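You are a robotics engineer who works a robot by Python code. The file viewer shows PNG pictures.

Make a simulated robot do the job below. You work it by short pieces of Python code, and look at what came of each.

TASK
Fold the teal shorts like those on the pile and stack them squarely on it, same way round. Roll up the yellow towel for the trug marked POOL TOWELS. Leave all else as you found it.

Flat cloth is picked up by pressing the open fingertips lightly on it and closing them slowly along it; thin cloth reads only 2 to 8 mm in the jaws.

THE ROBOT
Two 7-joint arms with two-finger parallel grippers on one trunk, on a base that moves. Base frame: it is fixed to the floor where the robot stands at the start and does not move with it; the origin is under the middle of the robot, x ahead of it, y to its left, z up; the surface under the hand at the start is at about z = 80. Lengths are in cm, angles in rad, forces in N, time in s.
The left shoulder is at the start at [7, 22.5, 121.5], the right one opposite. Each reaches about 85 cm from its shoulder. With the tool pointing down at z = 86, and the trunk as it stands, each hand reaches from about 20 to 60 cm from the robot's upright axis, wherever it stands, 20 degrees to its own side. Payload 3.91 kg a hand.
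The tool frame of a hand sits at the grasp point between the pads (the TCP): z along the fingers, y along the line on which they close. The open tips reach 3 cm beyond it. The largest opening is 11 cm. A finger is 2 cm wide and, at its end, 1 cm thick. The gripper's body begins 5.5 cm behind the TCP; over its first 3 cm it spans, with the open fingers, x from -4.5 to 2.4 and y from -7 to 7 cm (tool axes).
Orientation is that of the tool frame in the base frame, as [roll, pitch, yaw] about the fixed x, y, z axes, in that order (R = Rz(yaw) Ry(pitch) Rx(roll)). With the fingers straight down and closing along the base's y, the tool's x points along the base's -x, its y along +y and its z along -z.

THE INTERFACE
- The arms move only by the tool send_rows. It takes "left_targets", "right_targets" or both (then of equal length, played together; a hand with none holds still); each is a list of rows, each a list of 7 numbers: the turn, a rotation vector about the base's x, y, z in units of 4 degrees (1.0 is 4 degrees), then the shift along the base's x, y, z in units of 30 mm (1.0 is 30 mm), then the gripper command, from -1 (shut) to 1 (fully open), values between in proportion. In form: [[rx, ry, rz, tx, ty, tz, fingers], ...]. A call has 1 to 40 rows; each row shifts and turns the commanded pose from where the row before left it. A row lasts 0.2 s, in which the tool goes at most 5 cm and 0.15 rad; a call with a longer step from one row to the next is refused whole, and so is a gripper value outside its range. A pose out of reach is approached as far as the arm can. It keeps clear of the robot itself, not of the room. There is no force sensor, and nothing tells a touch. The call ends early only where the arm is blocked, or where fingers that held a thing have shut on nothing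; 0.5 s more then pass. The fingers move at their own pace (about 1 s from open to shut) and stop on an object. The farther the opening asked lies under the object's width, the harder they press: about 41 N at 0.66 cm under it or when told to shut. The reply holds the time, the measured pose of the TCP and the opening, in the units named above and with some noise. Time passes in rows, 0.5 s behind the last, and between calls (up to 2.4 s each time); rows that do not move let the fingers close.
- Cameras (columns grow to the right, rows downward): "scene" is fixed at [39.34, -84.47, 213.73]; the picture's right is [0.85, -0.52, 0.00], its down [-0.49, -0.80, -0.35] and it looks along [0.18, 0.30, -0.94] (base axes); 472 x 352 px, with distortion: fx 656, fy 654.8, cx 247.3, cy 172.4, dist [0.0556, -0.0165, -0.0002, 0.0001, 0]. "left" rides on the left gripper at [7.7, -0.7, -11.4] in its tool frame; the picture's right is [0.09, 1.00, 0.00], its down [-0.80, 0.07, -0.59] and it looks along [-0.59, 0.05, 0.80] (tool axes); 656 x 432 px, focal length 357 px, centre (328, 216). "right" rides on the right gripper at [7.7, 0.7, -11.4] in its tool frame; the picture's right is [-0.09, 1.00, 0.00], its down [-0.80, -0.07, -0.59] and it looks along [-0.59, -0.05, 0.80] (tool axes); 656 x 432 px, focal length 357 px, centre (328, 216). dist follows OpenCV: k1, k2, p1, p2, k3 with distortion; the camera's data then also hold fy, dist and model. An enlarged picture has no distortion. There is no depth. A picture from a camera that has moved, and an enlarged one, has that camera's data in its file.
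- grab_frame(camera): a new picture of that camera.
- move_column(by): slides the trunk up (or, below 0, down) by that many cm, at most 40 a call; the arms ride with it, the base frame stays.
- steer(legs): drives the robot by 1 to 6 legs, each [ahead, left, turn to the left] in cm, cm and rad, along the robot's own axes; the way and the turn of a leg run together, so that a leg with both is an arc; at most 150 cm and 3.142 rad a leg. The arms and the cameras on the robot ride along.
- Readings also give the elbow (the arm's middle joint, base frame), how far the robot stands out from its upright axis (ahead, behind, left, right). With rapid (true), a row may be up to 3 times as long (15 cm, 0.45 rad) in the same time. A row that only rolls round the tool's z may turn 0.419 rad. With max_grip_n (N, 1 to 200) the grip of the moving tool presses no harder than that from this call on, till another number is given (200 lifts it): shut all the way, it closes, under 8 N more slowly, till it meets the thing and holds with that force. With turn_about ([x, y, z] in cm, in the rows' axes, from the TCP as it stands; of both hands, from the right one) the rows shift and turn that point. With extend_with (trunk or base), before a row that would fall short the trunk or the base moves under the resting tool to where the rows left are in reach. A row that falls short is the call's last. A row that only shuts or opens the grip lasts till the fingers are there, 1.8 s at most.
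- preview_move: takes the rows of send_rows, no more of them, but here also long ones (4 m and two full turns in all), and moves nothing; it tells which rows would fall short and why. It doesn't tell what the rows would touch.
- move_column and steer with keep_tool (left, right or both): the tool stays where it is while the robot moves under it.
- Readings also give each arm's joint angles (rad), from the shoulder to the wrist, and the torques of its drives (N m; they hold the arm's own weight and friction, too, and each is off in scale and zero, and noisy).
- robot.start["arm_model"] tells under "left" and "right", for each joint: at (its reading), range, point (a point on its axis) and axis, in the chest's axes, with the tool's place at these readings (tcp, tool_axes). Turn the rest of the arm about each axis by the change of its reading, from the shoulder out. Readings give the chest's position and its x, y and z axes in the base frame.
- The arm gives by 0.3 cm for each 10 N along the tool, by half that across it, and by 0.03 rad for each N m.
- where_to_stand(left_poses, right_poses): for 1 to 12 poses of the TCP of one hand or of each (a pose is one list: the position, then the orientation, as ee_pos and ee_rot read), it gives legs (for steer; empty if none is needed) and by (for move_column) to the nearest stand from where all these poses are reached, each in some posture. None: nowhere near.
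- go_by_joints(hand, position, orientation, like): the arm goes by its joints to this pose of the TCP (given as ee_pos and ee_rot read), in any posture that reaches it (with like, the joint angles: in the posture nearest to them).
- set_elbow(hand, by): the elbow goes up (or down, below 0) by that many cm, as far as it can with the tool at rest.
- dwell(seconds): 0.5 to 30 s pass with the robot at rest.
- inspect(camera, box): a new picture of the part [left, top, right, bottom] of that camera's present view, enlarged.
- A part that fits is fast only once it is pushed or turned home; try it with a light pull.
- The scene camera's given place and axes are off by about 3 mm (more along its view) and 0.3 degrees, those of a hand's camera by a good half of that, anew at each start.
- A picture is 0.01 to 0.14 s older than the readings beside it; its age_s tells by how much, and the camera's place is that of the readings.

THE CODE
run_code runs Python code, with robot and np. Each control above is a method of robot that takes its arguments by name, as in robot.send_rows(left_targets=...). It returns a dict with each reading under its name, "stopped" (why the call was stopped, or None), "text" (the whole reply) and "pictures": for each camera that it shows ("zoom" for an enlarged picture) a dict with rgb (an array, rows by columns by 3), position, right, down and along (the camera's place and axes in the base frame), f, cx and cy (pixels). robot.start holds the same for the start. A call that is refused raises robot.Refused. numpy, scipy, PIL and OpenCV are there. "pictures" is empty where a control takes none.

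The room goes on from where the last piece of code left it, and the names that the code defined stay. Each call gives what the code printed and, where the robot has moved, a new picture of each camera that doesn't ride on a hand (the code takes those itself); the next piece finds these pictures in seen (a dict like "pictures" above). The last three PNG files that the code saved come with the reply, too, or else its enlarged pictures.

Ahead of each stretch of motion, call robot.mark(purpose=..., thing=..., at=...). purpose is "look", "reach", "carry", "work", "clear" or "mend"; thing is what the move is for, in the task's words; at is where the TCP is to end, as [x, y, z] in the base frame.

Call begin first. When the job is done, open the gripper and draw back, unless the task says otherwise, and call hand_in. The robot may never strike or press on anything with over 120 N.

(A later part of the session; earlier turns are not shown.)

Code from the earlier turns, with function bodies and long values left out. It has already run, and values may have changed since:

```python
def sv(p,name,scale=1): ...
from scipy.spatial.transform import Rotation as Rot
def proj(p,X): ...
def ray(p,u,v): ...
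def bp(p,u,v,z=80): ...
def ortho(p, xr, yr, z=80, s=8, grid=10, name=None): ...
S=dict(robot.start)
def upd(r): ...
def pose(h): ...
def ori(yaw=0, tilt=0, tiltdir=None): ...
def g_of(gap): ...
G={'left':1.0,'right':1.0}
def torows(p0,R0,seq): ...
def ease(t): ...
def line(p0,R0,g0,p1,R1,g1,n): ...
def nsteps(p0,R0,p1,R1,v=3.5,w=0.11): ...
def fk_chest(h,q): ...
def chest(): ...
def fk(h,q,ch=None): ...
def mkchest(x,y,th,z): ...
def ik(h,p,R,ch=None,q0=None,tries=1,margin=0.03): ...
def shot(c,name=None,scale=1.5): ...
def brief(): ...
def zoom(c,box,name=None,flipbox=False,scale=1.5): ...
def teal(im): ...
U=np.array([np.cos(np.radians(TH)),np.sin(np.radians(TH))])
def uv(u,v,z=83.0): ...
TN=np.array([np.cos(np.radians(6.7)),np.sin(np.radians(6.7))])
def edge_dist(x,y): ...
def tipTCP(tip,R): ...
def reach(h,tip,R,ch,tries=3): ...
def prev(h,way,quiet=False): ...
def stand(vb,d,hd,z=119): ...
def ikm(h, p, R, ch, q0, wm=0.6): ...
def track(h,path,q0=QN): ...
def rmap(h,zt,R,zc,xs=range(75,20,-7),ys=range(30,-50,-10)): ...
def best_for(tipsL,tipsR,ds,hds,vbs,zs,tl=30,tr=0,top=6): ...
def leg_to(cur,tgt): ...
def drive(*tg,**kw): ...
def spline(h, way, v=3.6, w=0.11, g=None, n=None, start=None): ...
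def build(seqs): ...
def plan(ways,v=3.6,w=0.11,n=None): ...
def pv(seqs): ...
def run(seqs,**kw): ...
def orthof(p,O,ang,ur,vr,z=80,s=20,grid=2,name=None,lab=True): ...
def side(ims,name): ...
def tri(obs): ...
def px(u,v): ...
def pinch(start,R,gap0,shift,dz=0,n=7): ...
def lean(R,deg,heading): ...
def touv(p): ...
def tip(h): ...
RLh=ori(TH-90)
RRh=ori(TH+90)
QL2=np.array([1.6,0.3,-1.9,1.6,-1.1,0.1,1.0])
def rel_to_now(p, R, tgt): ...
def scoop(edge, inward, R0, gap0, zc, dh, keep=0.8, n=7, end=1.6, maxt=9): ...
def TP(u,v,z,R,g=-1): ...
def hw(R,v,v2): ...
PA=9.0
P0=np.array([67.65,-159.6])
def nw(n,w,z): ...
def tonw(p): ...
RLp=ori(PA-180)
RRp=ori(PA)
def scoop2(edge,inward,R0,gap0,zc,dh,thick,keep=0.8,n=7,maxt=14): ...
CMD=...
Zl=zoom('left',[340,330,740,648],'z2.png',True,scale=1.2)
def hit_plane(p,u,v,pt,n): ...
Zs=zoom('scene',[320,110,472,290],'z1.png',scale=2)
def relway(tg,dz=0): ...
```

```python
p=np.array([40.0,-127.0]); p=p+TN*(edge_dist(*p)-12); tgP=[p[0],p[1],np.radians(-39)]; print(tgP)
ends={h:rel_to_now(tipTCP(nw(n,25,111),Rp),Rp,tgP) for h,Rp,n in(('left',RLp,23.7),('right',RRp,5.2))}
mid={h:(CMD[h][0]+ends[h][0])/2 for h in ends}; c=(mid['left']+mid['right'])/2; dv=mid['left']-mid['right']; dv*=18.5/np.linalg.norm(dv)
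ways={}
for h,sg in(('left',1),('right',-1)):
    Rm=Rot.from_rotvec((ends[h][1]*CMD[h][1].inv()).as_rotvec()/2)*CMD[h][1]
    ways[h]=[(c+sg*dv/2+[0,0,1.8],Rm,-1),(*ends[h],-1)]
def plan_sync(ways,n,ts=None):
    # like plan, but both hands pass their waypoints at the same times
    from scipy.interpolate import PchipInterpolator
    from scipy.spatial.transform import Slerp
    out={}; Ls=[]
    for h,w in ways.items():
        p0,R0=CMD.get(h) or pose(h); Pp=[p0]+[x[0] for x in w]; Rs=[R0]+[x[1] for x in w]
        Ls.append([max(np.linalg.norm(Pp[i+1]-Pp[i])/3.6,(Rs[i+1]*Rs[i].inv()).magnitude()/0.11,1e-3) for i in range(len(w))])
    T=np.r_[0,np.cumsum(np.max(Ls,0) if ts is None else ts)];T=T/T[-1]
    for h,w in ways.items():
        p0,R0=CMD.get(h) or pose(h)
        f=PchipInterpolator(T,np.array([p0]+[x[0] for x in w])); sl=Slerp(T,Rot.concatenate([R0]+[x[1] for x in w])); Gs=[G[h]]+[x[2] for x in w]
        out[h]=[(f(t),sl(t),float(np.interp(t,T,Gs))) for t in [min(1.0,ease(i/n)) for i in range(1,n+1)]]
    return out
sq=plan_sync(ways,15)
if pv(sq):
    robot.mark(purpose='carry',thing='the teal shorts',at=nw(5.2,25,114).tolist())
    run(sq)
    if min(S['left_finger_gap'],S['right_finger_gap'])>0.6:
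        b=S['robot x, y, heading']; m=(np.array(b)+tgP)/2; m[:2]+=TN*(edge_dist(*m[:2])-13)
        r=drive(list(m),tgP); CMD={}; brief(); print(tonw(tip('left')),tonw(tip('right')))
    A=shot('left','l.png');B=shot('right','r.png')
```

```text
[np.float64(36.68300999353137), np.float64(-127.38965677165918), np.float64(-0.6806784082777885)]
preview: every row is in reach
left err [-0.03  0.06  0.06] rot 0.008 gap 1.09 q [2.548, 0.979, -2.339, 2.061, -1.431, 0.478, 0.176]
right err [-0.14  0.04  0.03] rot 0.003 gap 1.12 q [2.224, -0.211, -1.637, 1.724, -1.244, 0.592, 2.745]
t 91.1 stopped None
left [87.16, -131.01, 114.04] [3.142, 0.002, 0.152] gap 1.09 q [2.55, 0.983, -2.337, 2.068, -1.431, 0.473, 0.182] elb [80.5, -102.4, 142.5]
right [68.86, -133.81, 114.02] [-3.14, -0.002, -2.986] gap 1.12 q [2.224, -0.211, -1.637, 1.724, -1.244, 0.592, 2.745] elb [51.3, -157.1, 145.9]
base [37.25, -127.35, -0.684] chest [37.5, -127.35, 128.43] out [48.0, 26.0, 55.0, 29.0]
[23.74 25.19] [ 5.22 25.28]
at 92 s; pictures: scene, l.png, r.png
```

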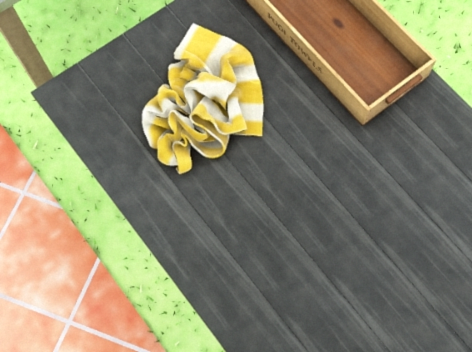

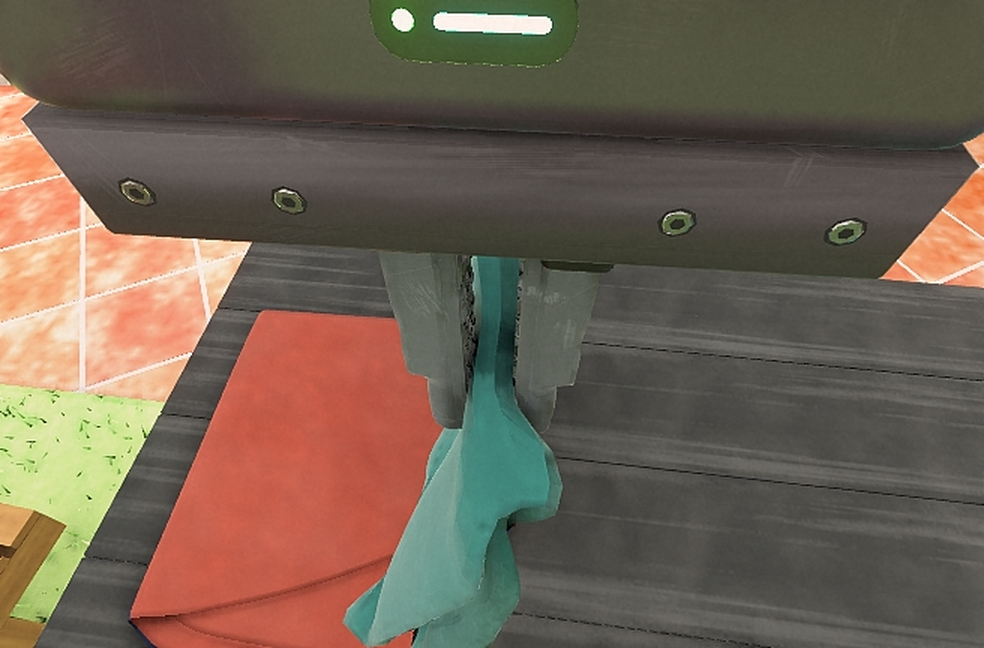

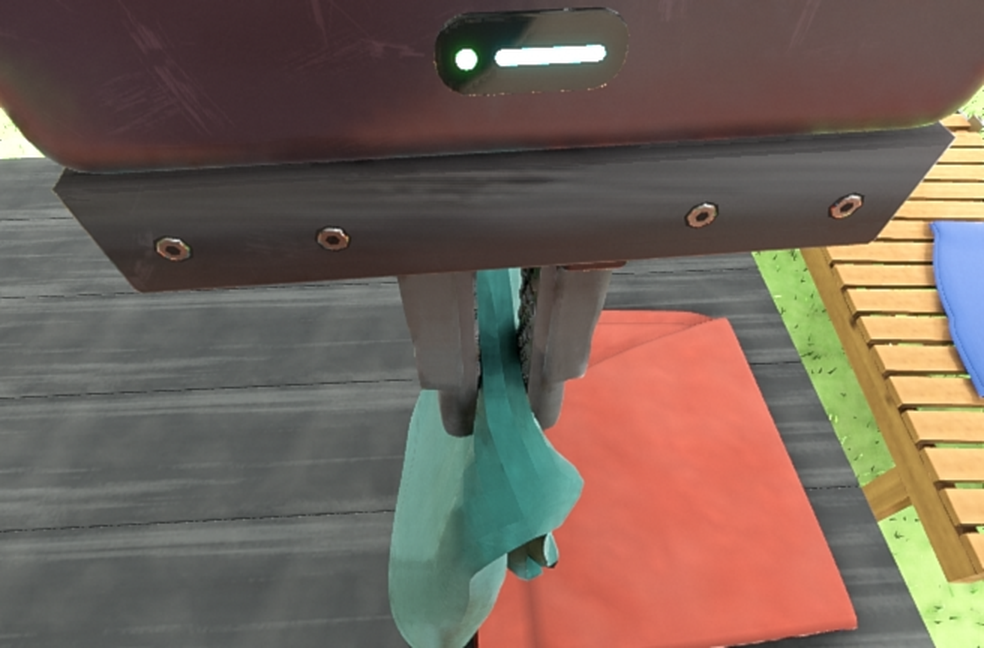

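```python
A=shot('left','l.png');B=shot('right','r.png')
side([orthof(A,P0,PA,(-6,36),(-6,38),z=82.6,s=14,grid=4),orthof(B,P0,PA,(-6,36),(-6,38),z=82.6,s=14,grid=4)],'o.png')
```

```text
at 95 s; pictures: l.png, r.png, o.png
```

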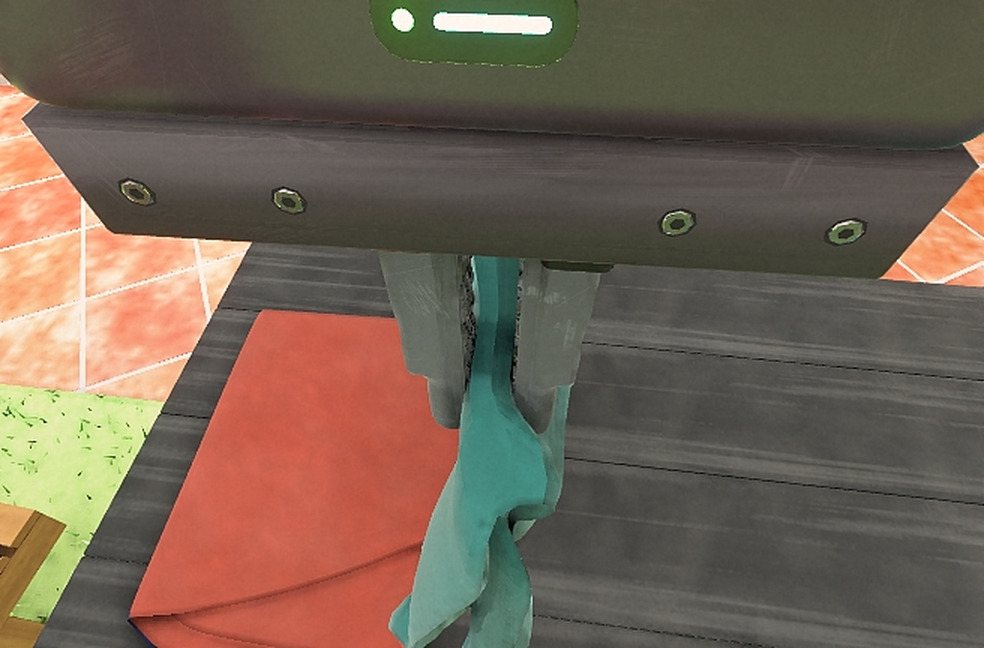

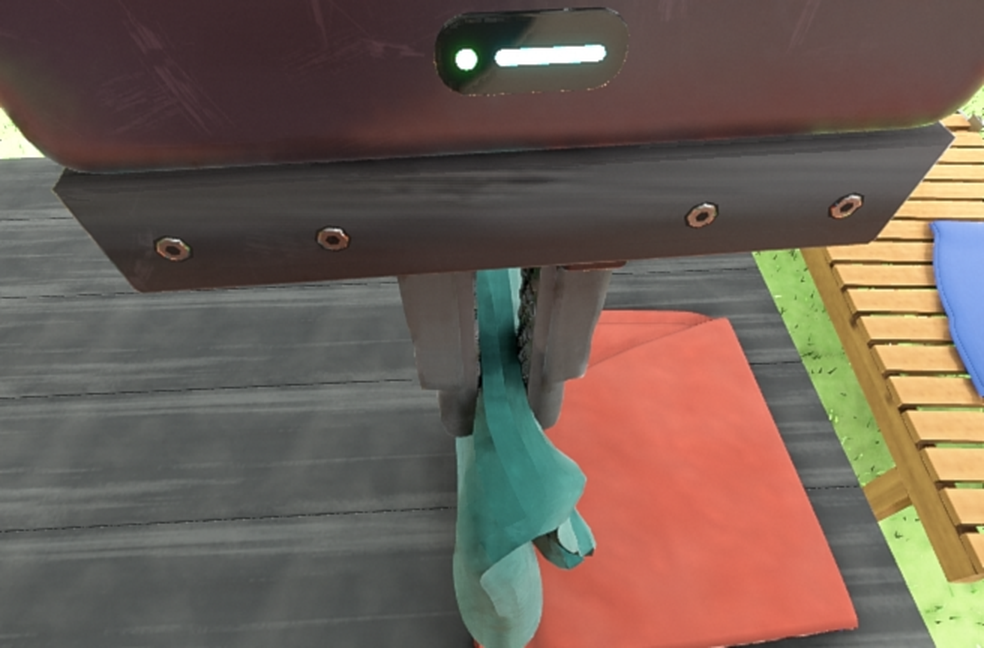

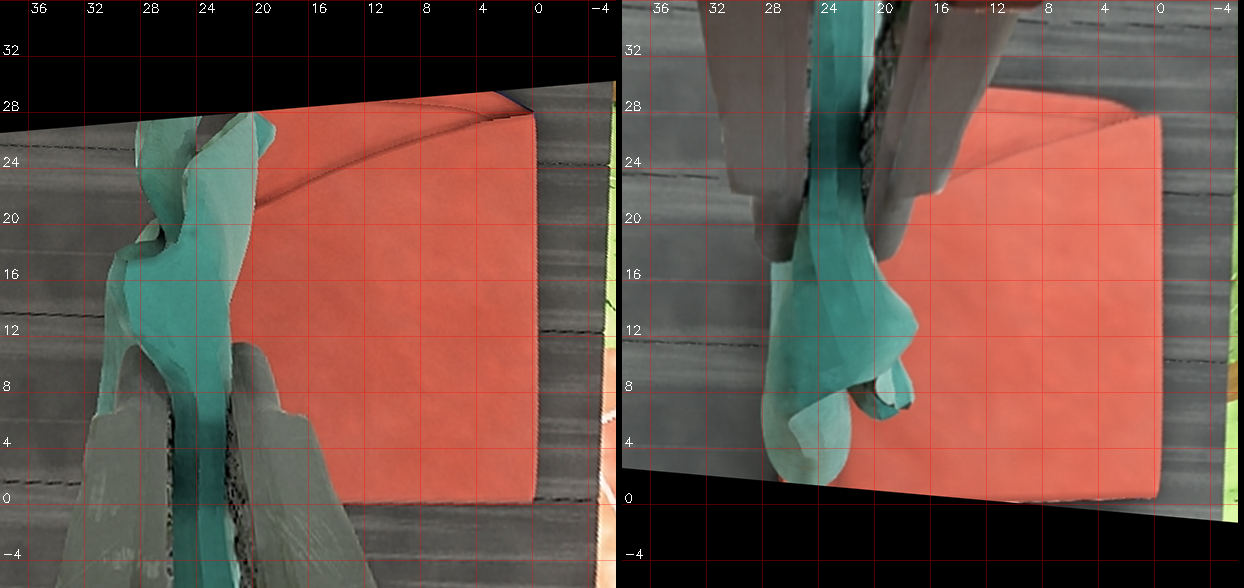

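```python
def PP(h,w,z,tn=0,tw=0,g=-1,dn=0):
    Rp,n=(RLp,23.9) if h=='left' else (RRp,5.3)
    R=lean(lean(Rp,tn if h=='left' else 0,PA),tw,PA+90); return (tipTCP(nw(n+dn,w,z),R),R,g)
ways={h:[PP(h,29.5,109.8),PP(h,29,106.5),PP(h,24,102.5,0,3),PP(h,19,98.3,0,6),PP(h,13.5,94.0,2,9)] for h in('left','right')}
sq=plan_sync(ways,16)
if pv(sq):
    robot.mark(purpose='carry',thing='the teal shorts',at=PP('right',1.5,85.2)[0].tolist())
    run(sq); CMD={h:sq[h][-1][:2] for h in sq}
    A=shot('left','l.png');B=shot('right','r.png')
```

```text
preview: right hand would fall short: row 2, 3 (row 2: the arm would meet the robot's body; short by 0.4 cm and 0.0 rad; another posture of the arm reaches the last pose; with extend_with the robot looks for a place from which the rows are in reach)
at 97 s; pictures: scene
```

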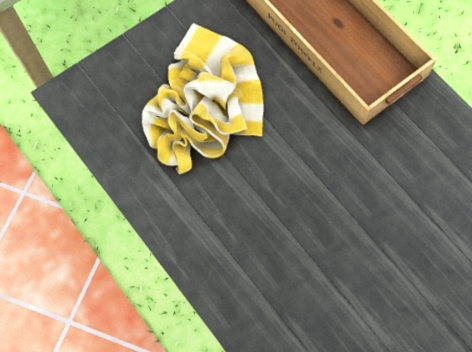

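```python
ways={h:[PP(h,29.2,109.8,0,10),PP(h,28.7,106.5,0,12),PP(h,24,102.5,0,12),PP(h,19,98.3,0,12),PP(h,13.5,94.0,2,12)] for h in('left','right')}
sq=plan_sync(ways,17)
if pv(sq):
    robot.mark(purpose='carry',thing='the teal shorts',at=PP('right',1.5,85.2)[0].tolist())
    run(sq); CMD={h:sq[h][-1][:2] for h in sq}
    A=shot('left','l.png');B=shot('right','r.png')
```

```text
preview: every row is in reach
left err [-0.03 -0.   -0.  ] rot 0.003 gap 1.09 q [1.936, 0.384, -2.335, 1.532, -1.183, 0.393, 0.312]
right err [ 0.01  0.07 -0.04] rot 0.003 gap 1.09 q [1.847, 0.065, -2.047, 1.719, -0.92, 0.347, 2.416]
at 101 s; pictures: scene, l.png, r.png
```

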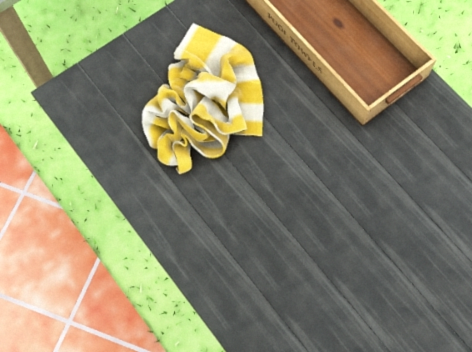

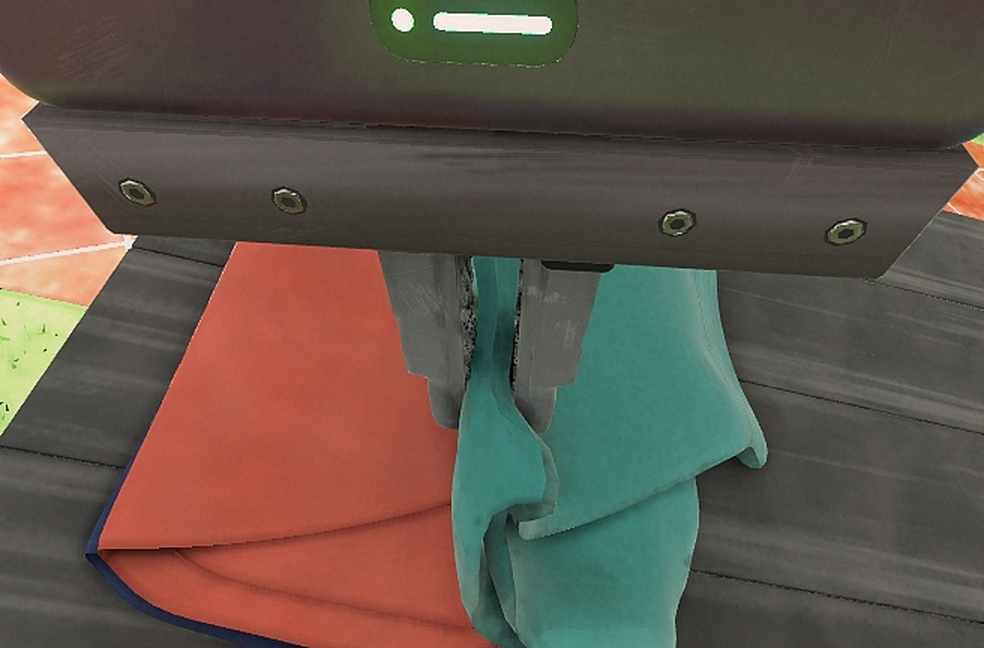

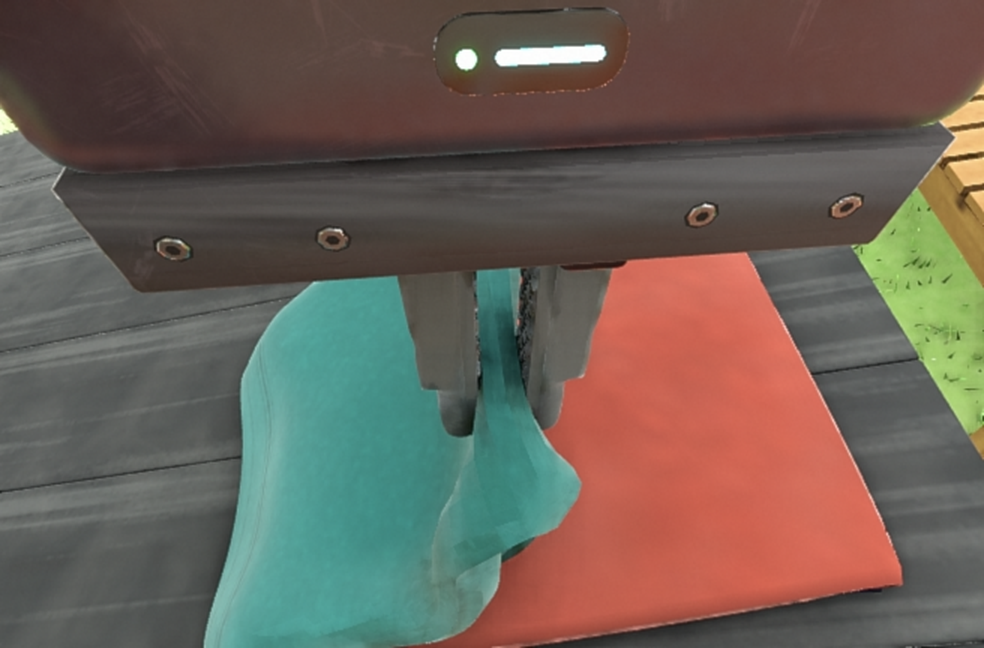

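```python
ways={h:[PP(h,7,89,6,18),PP(h,2.0,85.3,8,26)] for h in('left','right')}
sq=plan_sync(ways,10)
if pv(sq):
    robot.mark(purpose='carry',thing='the teal shorts',at=sq['right'][-1][0].tolist())
    run(sq); CMD={h:sq[h][-1][:2] for h in sq}
    A=shot('left','l.png');B=shot('right','r.png')
    side([orthof(A,P0,PA,(-6,36),(-6,38),z=84,s=14,grid=4),orthof(B,P0,PA,(-6,36),(-6,38),z=84,s=14,grid=4)],'o.png')
```

```text
preview: left hand would fall short: row 8, 9, 10 (row 8: joint 3, 5 at its end (1 is at the shoulder); short by 1.3 cm and 0.035 rad; another posture of the arm reaches the last pose; with extend_with the robot looks for a place from which the rows are in reach)
at 101 s; pictures: scene
```

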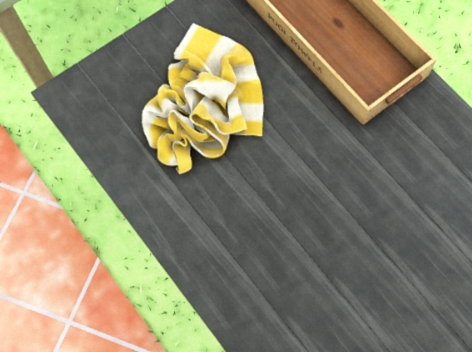

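```python
for tn,tw in((8,16),(10,12),(12,8)):
    ways={'left':[PP('left',7,89,tn*0.7,12),PP('left',2.0,85.3,tn,tw)],'right':[PP('right',7,89,0,17),PP('right',2.0,85.3,0,22)]}
    sq=plan_sync(ways,10)
    if pv(sq):
        print(tn,tw)
        robot.mark(purpose='carry',thing='the teal shorts',at=sq['right'][-1][0].tolist())
        run(sq); CMD={h:sq[h][-1][:2] for h in sq}
        A=shot('left','l.png');B=shot('right','r.png')
        side([orthof(A,P0,PA,(-6,36),(-6,38),z=84,s=14,grid=4),orthof(B,P0,PA,(-6,36),(-6,38),z=84,s=14,grid=4)],'o.png')
        break
```

```text
preview: every row is in reach
8 16
left err [-0.03 -0.14  0.02] rot 0.007 gap 1.09 q [1.471, -0.213, -2.491, 0.517, -1.288, 0.579, 0.051]
right err [ 0.   -0.02  0.05] rot 0.003 gap 1.09 q [1.625, 0.183, -2.217, 1.332, -0.806, 0.546, 1.977]
at 104 s; pictures: scene, l.png, r.png, o.png
```

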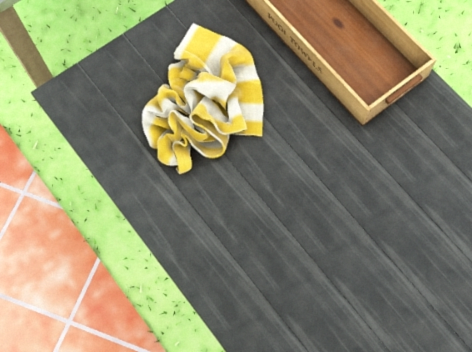

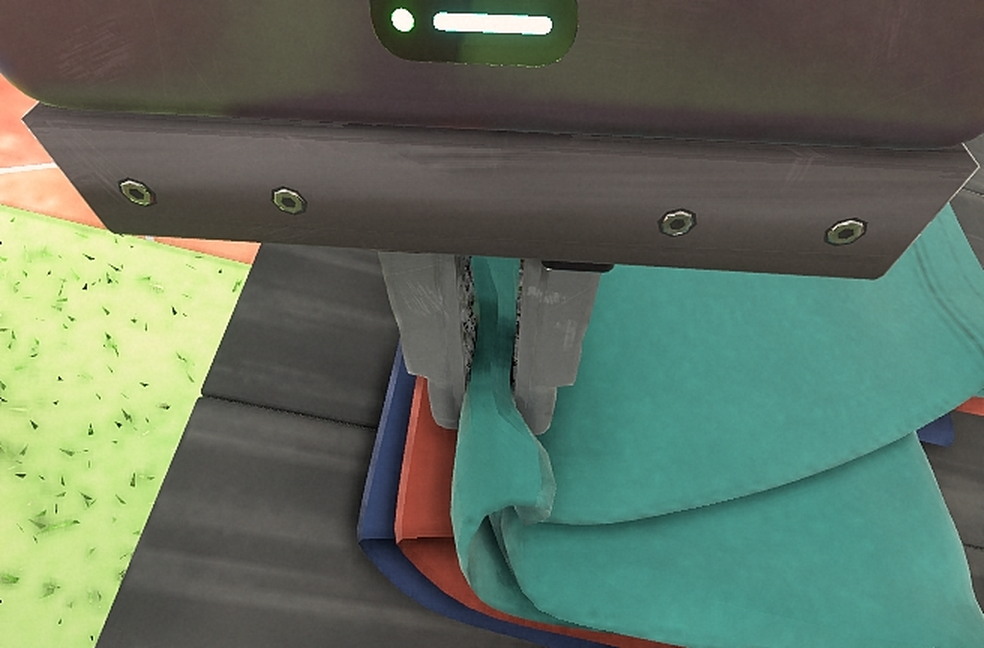

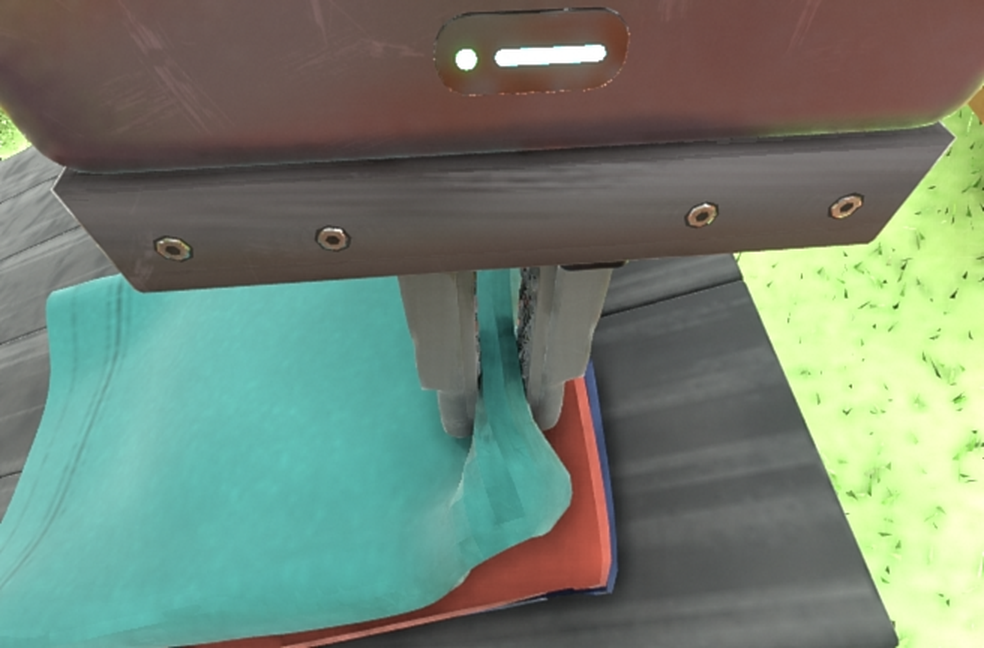

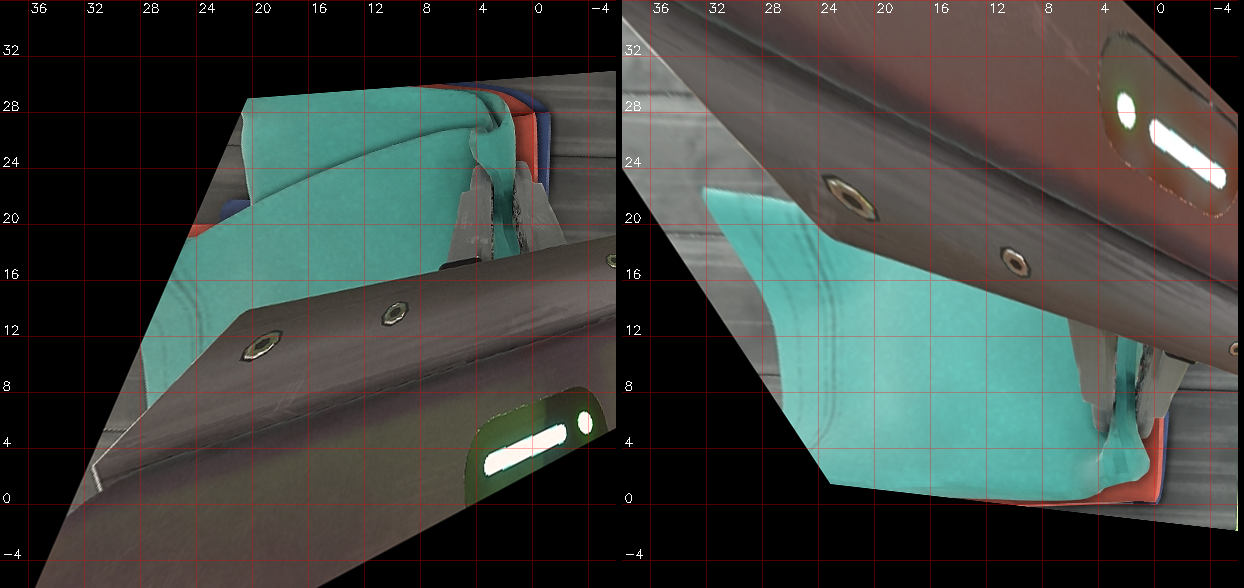

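```python
s1={h:[(*CMD[h],g_of(2.8)),(*CMD[h],g_of(3.6)),(*CMD[h],g_of(4.4))] for h in CMD}
G0=dict(G); G.update(left=g_of(4.4),right=g_of(4.4))
ways={'left':[PP('left',1.0,87,8,14,g_of(5)),PP('left',1.5,92,8,10,g_of(6)),PP('left',12,106,0,0,1,dn=1)],
      'right':[PP('right',0.8,87,0,18,g_of(5)),PP('right',1.0,92,0,12,g_of(6)),PP('right',10,106,0,0,1,dn=-4)]}
s2=plan_sync(ways,12,ts=[2.5,2.5,6])
sq={h:s1[h]+s2[h] for h in s1}
if pv(sq):
    robot.mark(purpose='clear',thing='the teal shorts',at=sq['right'][-1][0].tolist())
    run(sq); CMD={h:sq[h][-1][:2] for h in sq}
    A=shot('left','l.png');B=shot('right','r.png')
    side([orthof(A,P0,PA,(-6,36),(-6,38),z=84,s=14,grid=4),orthof(B,P0,PA,(-6,36),(-6,38),z=84,s=14,grid=4)],'o.png')
else: G.update(G0)
```

```text
preview: every row is in reach
left err [-0.16  0.05  0.13] rot 0.003 gap 11.0 q [2.128, 0.627, -2.131, 1.662, -1.318, 0.417, 0.23]
right err [-0.05  0.06  0.08] rot 0.002 gap 11.0 q [2.143, 0.18, -1.883, 1.944, -1.175, 0.445, 2.499]
at 109 s; pictures: scene, l.png, r.png, o.png
```

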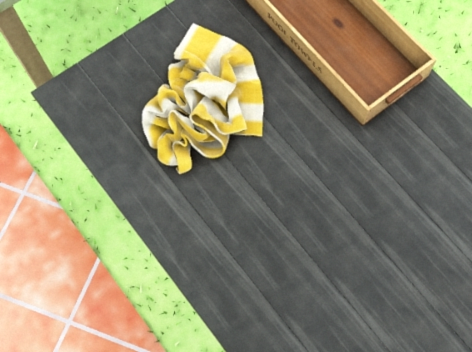

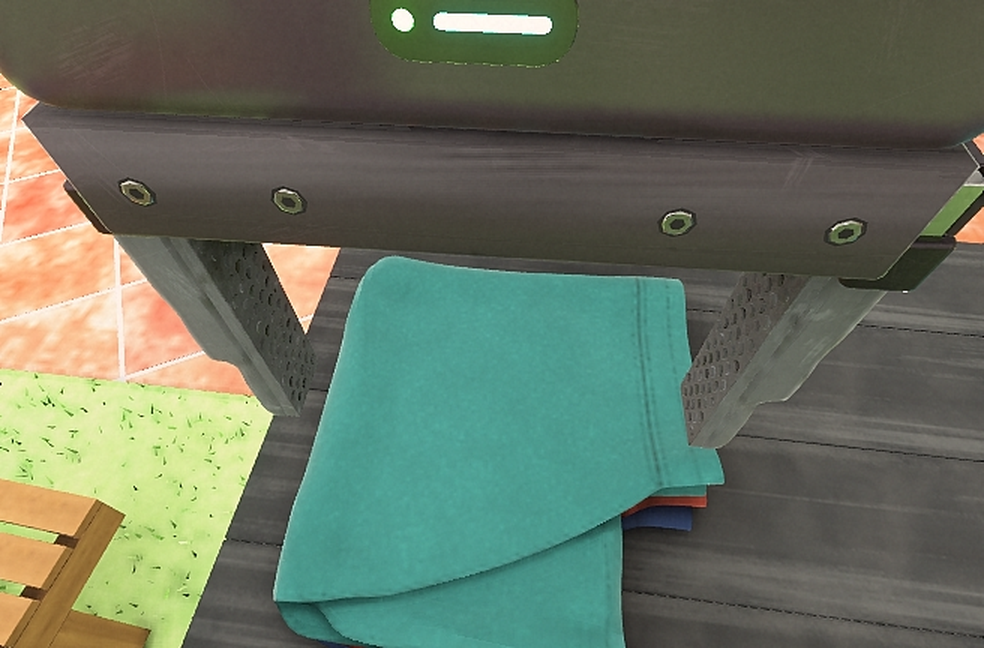

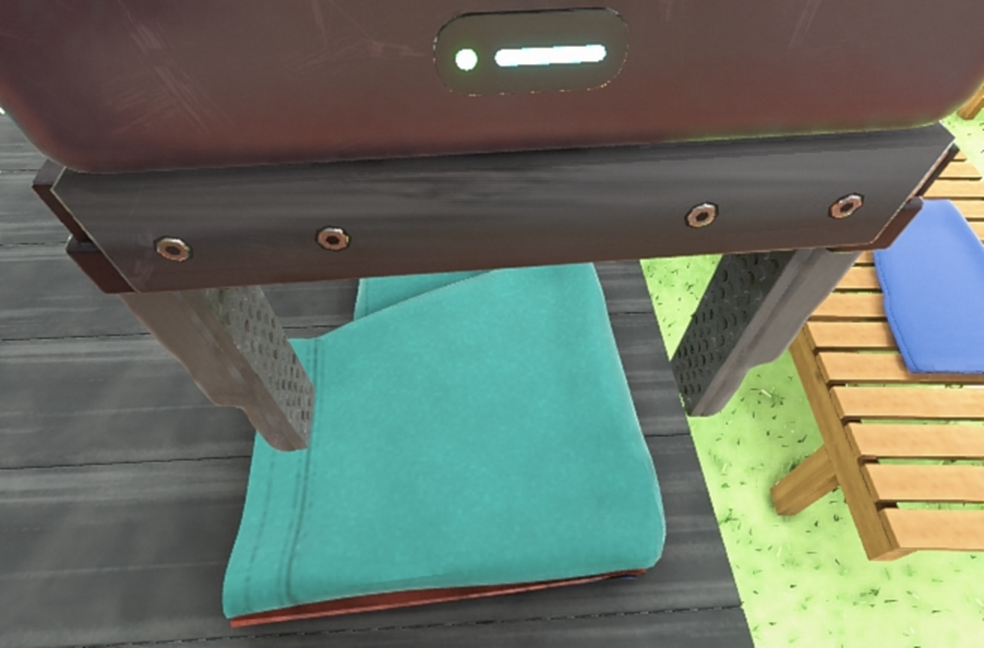

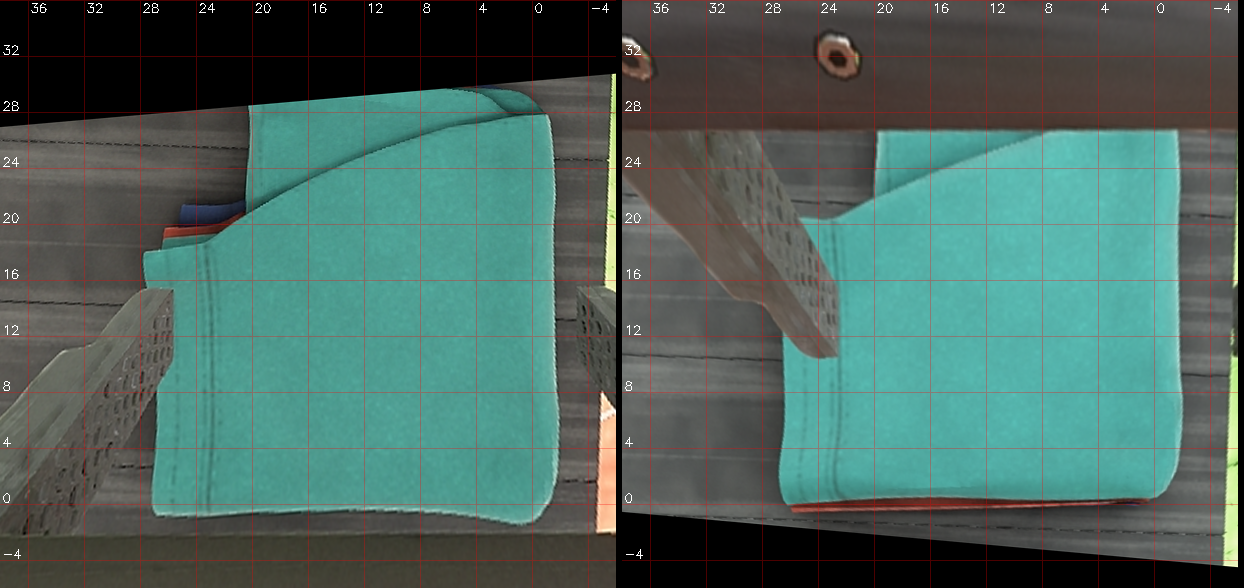

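```python
Zt=zoom('scene',[115,15,295,180],'z1.png',scale=2.2)
Za=zoom('scene',[160,15,270,97],'z2.png',scale=2); Zb=zoom('scene',[135,70,275,178],'z3.png',scale=2)
```

```text
at 109 s; pictures: z1.png, z2.png, z3.png
```

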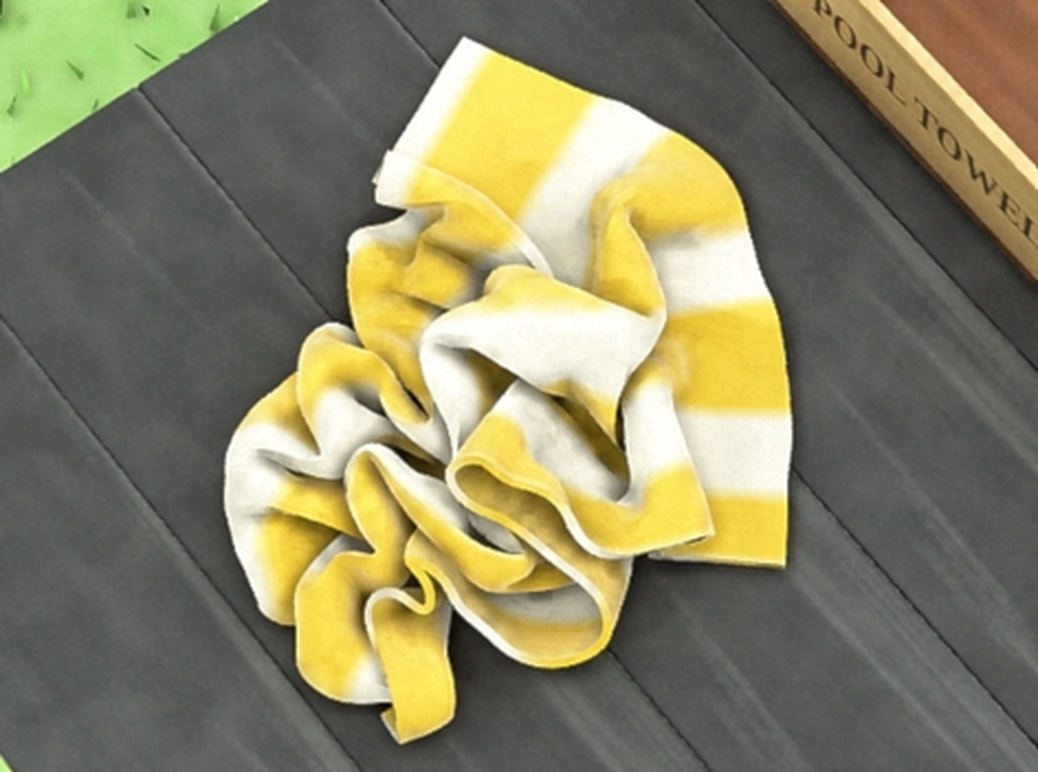

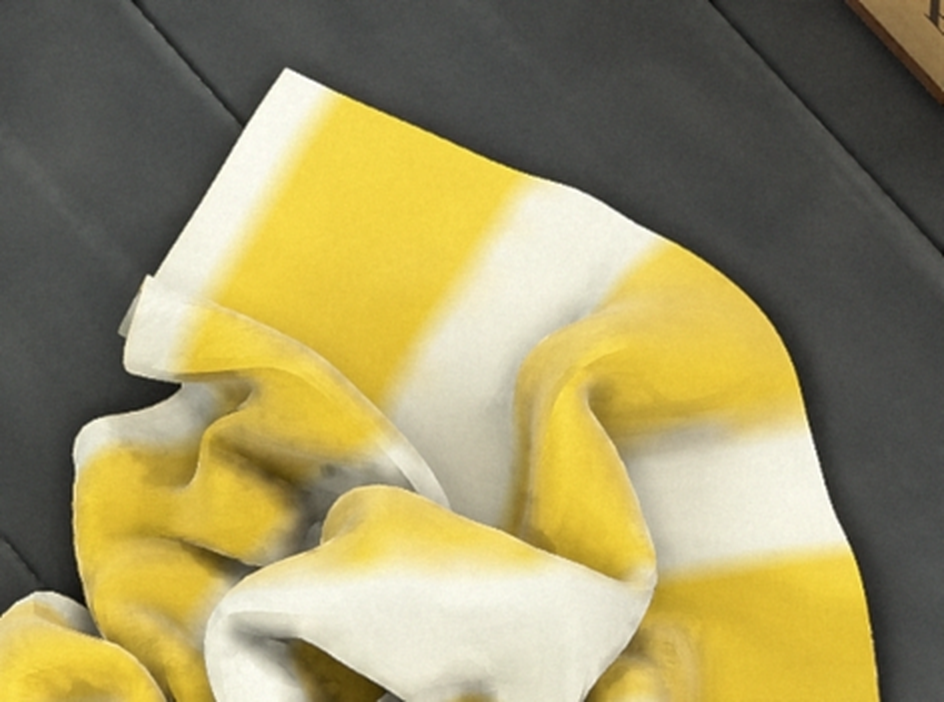

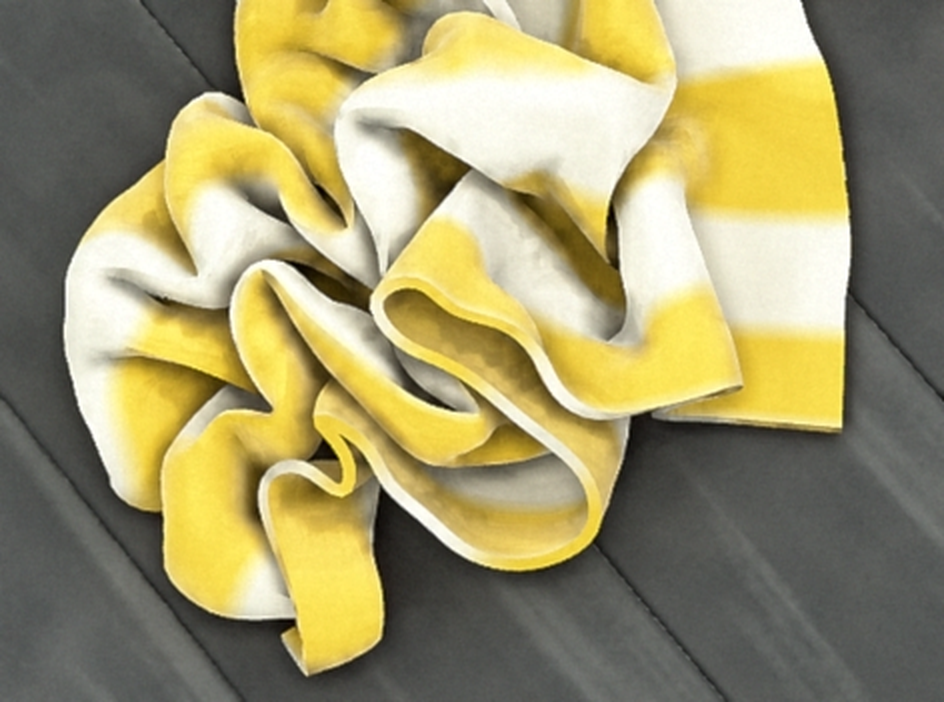

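```python
ortho(Zt,(46,86),(-40,2),z=80.4,s=22,grid=2,name='o.png')
for nm,(u,v) in dict(A=(464,37),A_long=(392,150),A_short=(600,96),B=(786,568),B_long=(700,562),B_short=(791,440),foldB=(715,535)).items():
    print(nm,bp(Zt,u/2.2,v/2.2,80.4).round(1))
Zg=zoom('scene',[235,0,445,135],'z1.png',scale=2)
import shutil; print(shutil.which('gcc'),shutil.which('cc'),shutil.which('clang'))
try:
    import numba; print('numba')
except Exception as e: print(e)
```

```text
A [74.1 -3.  80.4]
A_long [67.8 -6.8 80.4]
A_short [78.2 -9.6 80.4]
B [ 72.6 -36.4  80.4]
B_long [ 69.3 -34.   80.4]
B_short [ 76.3 -30.8  80.4]
foldB [ 70.6 -33.2  80.4]
None None None
No module named 'numba'
at 109 s; pictures: o.png, z1.png
```

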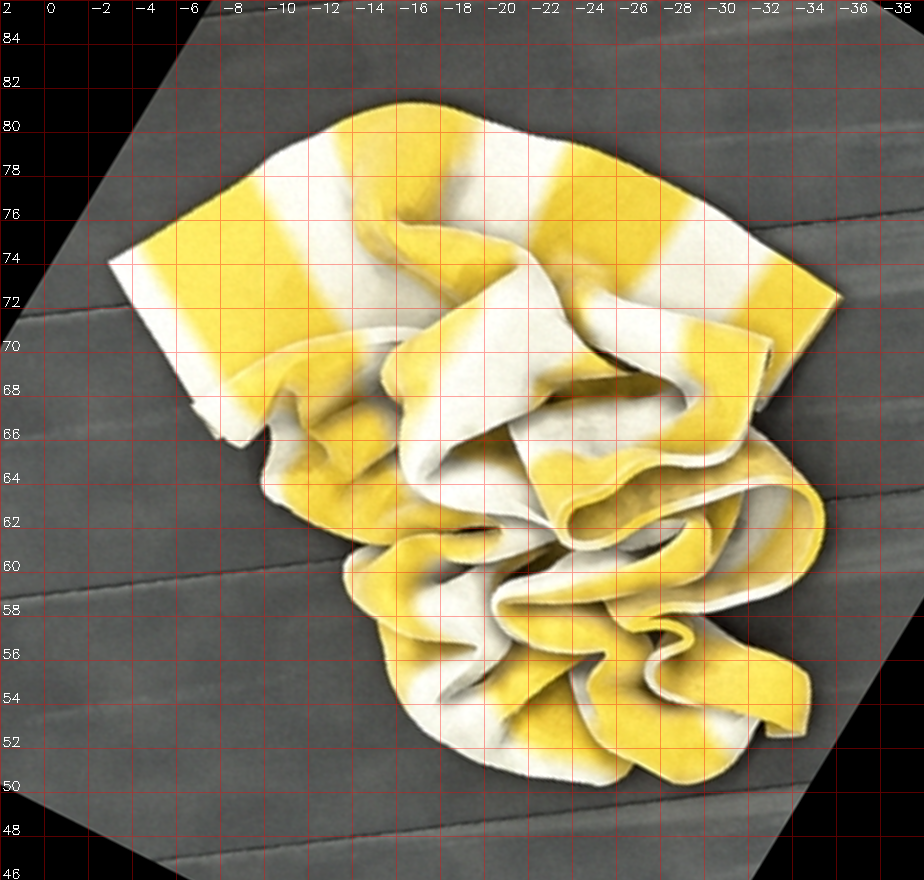

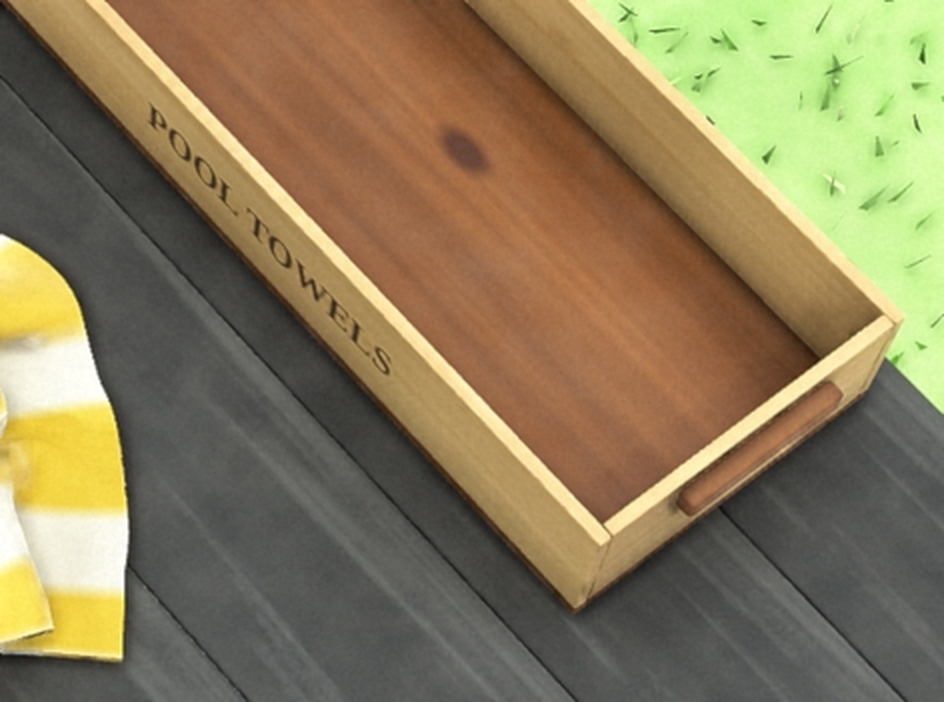

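```python
def hv(a): return np.array([np.cos(np.radians(a)),np.sin(np.radians(a))])
EA=np.array([74.1,-3.0])+5.3*hv(-58.5); EB=np.array([72.6,-36.4])+5.3*hv(56); IA=-148.5; IB=146
RLa=ori(IA+90); RRb=ori(IB-90); print(EA,EB)
for d,yb,hd in((19,-33,14),(17,-33,14),(19,-30,10),(21,-30,10),(17,-36,16)):
  for z in(128,122):
    p=np.array([20.0,yb]); p=p+TN*(edge_dist(*p)-d); c=mkchest(p[0],p[1],np.radians(hd),z)
    eL,mL,qL=track('left',[(np.r_[EA+1.7*hv(IA),80],lean(RLa,4,IA),c)],QL2)
    eR,mR,qR=track('right',[(np.r_[EB+1.7*hv(IB),80],lean(RRb,4,IB),c)],QL2)
    print(d,yb,hd,z,p.round(1),eL.round(1),mL.round(2),qL.round(2),eR.round(1),mR.round(2),qR.round(2))
print('high')
c=mkchest(0,0,0,144)
for x,z,t in((50,140,30),(55,150,45),(55,160,60),(60,165,70),(60,170,75),(50,160,60),(60,160,60),(60,155,45)):
    e,m,q=track('left',[([x,13.3,z],lean(ori(-90),t,0),c)],QL2); print(x,z,t,e.round(1),m.round(2),q.round(2))
```

```text
[76.86924239 -7.51899287] [ 75.56372239 -32.00610087]
19 -33 14 128 [ 18.6 -33.2] [0.] [0.02] [[ 1.35 -0.16 -2.54  0.38 -0.91  0.77  1.2 ]] [0.] [0.38] [[ 1.41  0.26 -2.01  1.03 -1.07  0.17  1.67]]
19 -33 14 122 [ 18.6 -33.2] [0.] [0.3] [[ 1.49 -0.06 -2.26  0.55 -1.15  0.58  1.04]] [0.] [0.37] [[ 1.58  0.3  -2.08  1.2  -1.09  0.26  1.78]]
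17 -33 14 128 [ 20.6 -32.9] [0.] [0.35] [[ 1.36 -0.04 -2.17  0.51 -1.11  0.44  1.  ]] [0.] [0.39] [[ 1.41  0.31 -1.99  1.15 -1.07  0.12  1.72]]
17 -33 14 122 [ 20.6 -32.9] [0.] [0.34] [[ 1.55  0.06 -2.19  0.8  -1.12  0.47  1.13]] [0.] [0.37] [[ 1.59  0.35 -2.06  1.31 -1.09  0.21  1.82]]
19 -30 10 128 [ 18.2 -30.2] [0.] [0.3] [[ 1.35 -0.07 -2.25  0.43 -1.08  0.54  1.06]] [0.] [0.38] [[ 1.41  0.22 -2.03  0.98 -1.07  0.2   1.6 ]]
19 -30 10 122 [ 18.2 -30.2] [0.] [0.33] [[ 1.53  0.05 -2.2   0.73 -1.12  0.5   1.15]] [0.] [0.37] [[ 1.58  0.26 -2.09  1.15 -1.09  0.28  1.71]]
21 -30 10 128 [ 16.2 -30.4] [0.3] [0.] [[ 1.32 -0.16 -2.56  0.29 -0.91  0.81  1.22]] [0.] [0.38] [[ 1.4   0.14 -2.06  0.84 -1.07  0.28  1.55]]
21 -30 10 122 [ 16.2 -30.4] [0.] [0.23] [[ 1.47 -0.09 -2.32  0.45 -1.13  0.66  1.08]] [0.] [0.38] [[ 1.58  0.2  -2.12  1.03 -1.08  0.35  1.67]]
17 -36 16 128 [ 20.9 -35.9] [0.] [0.3] [[ 1.35 -0.08 -2.26  0.43 -1.09  0.54  0.96]] [0.] [0.38] [[ 1.41  0.28 -1.99  1.13 -1.07  0.12  1.77]]
17 -36 16 122 [ 20.9 -35.9] [0.] [0.33] [[ 1.53  0.05 -2.21  0.73 -1.13  0.5   1.05]] [0.] [0.34] [[ 1.56  0.33 -2.02  1.28 -1.11  0.19  1.86]]
high
50 140 30 [0.] [0.27] [[ 2.66  0.58 -2.11  2.01 -1.18  0.34  1.37]]
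55 150 45 [0.] [0.23] [[ 2.7   0.56 -2.04  1.85 -1.23  0.21  1.26]]
55 160 60 [0.] [0.16] [[ 2.76  0.6  -1.9   1.82 -1.3   0.05  1.21]]
60 165 70 [0.] [0.2] [[ 2.63  0.58 -1.82  1.67 -1.25 -0.16  1.08]]
60 170 75 [0.] [0.2] [[ 2.64  0.56 -1.76  1.58 -1.26 -0.21  1.01]]
50 160 60 [0.] [0.07] [[ 2.82  0.65 -1.83  1.95 -1.39  0.11  1.29]]
60 160 60 [0.] [0.24] [[ 2.68  0.53 -1.96  1.66 -1.21  0.03  1.12]]
60 155 45 [0.] [0.26] [[ 2.69  0.42 -2.1   1.54 -1.19  0.32  1.1 ]]
at 109 s; pictures: none, as the robot has not moved
```

```python
tgT=[20.6,-33.5,np.radians(14)]
robot.mark(purpose='reach',thing='the yellow towel',at=[*(EB+1.7*hv(IB)).tolist(),83.0])
b=S['robot x, y, heading']; m=(np.array(b)+tgT)/2; m[:2]+=TN*(edge_dist(*m[:2])-17)
r=drive(list(m),tgT); CMD={}; brief()
Rl=lean(RLa,5,IA);Rr=lean(RRb,5,IB)
ways={'left':[(tipTCP(np.r_[EA+1.7*hv(IA),89],Rl),Rl,g_of(4.2))],'right':[(tipTCP(np.r_[EB+1.7*hv(IB)+[-3,-3],97],Rr),Rr,g_of(5)),(tipTCP(np.r_[EB+1.7*hv(IB),89],Rr),Rr,g_of(4.2))]}
sq=plan(ways)
if not r['stopped'] and pv(sq):
    run(sq); CMD={h:sq[h][-1][:2] for h in sq}
    A=shot('left','l.png');B=shot('right','r.png')
    side([orthof(A,EA,IA+180,(-12,8),(-10,10),z=80.4,s=25),orthof(B,EB,IB+180,(-12,8),(-10,10),z=80.4,s=25)],'o.png')
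```

```text
t 115.2 stopped None
left [65.42, -0.01, 109.08] [3.14, 0.0, 1.086] gap 11.0 q [2.126, 0.627, -2.131, 1.66, -1.318, 0.415, 0.229] elb [38.9, 11.8, 140.8]
right [56.21, -21.75, 109.04] [-3.14, 0.0, -2.056] gap 11.0 q [2.142, 0.178, -1.881, 1.943, -1.175, 0.445, 2.499] elb [58.1, -50.0, 144.0]
base [19.98, -32.9, 0.244] chest [20.75, -32.52, 128.39] out [59.0, 26.0, 47.0, 32.0]
preview: every row is in reach
left err [ 0.2  -0.23  0.06] rot 0.003 gap 5.3 q [1.574, 0.101, -2.063, 0.834, -1.237, 0.398, 1.079]
right err [ 0.16 -0.02  0.04] rot 0.005 gap 5.33 q [1.733, 0.356, -2.182, 1.41, -1.012, 0.318, 1.916]
at 119 s; pictures: scene, l.png, r.png, o.png
```

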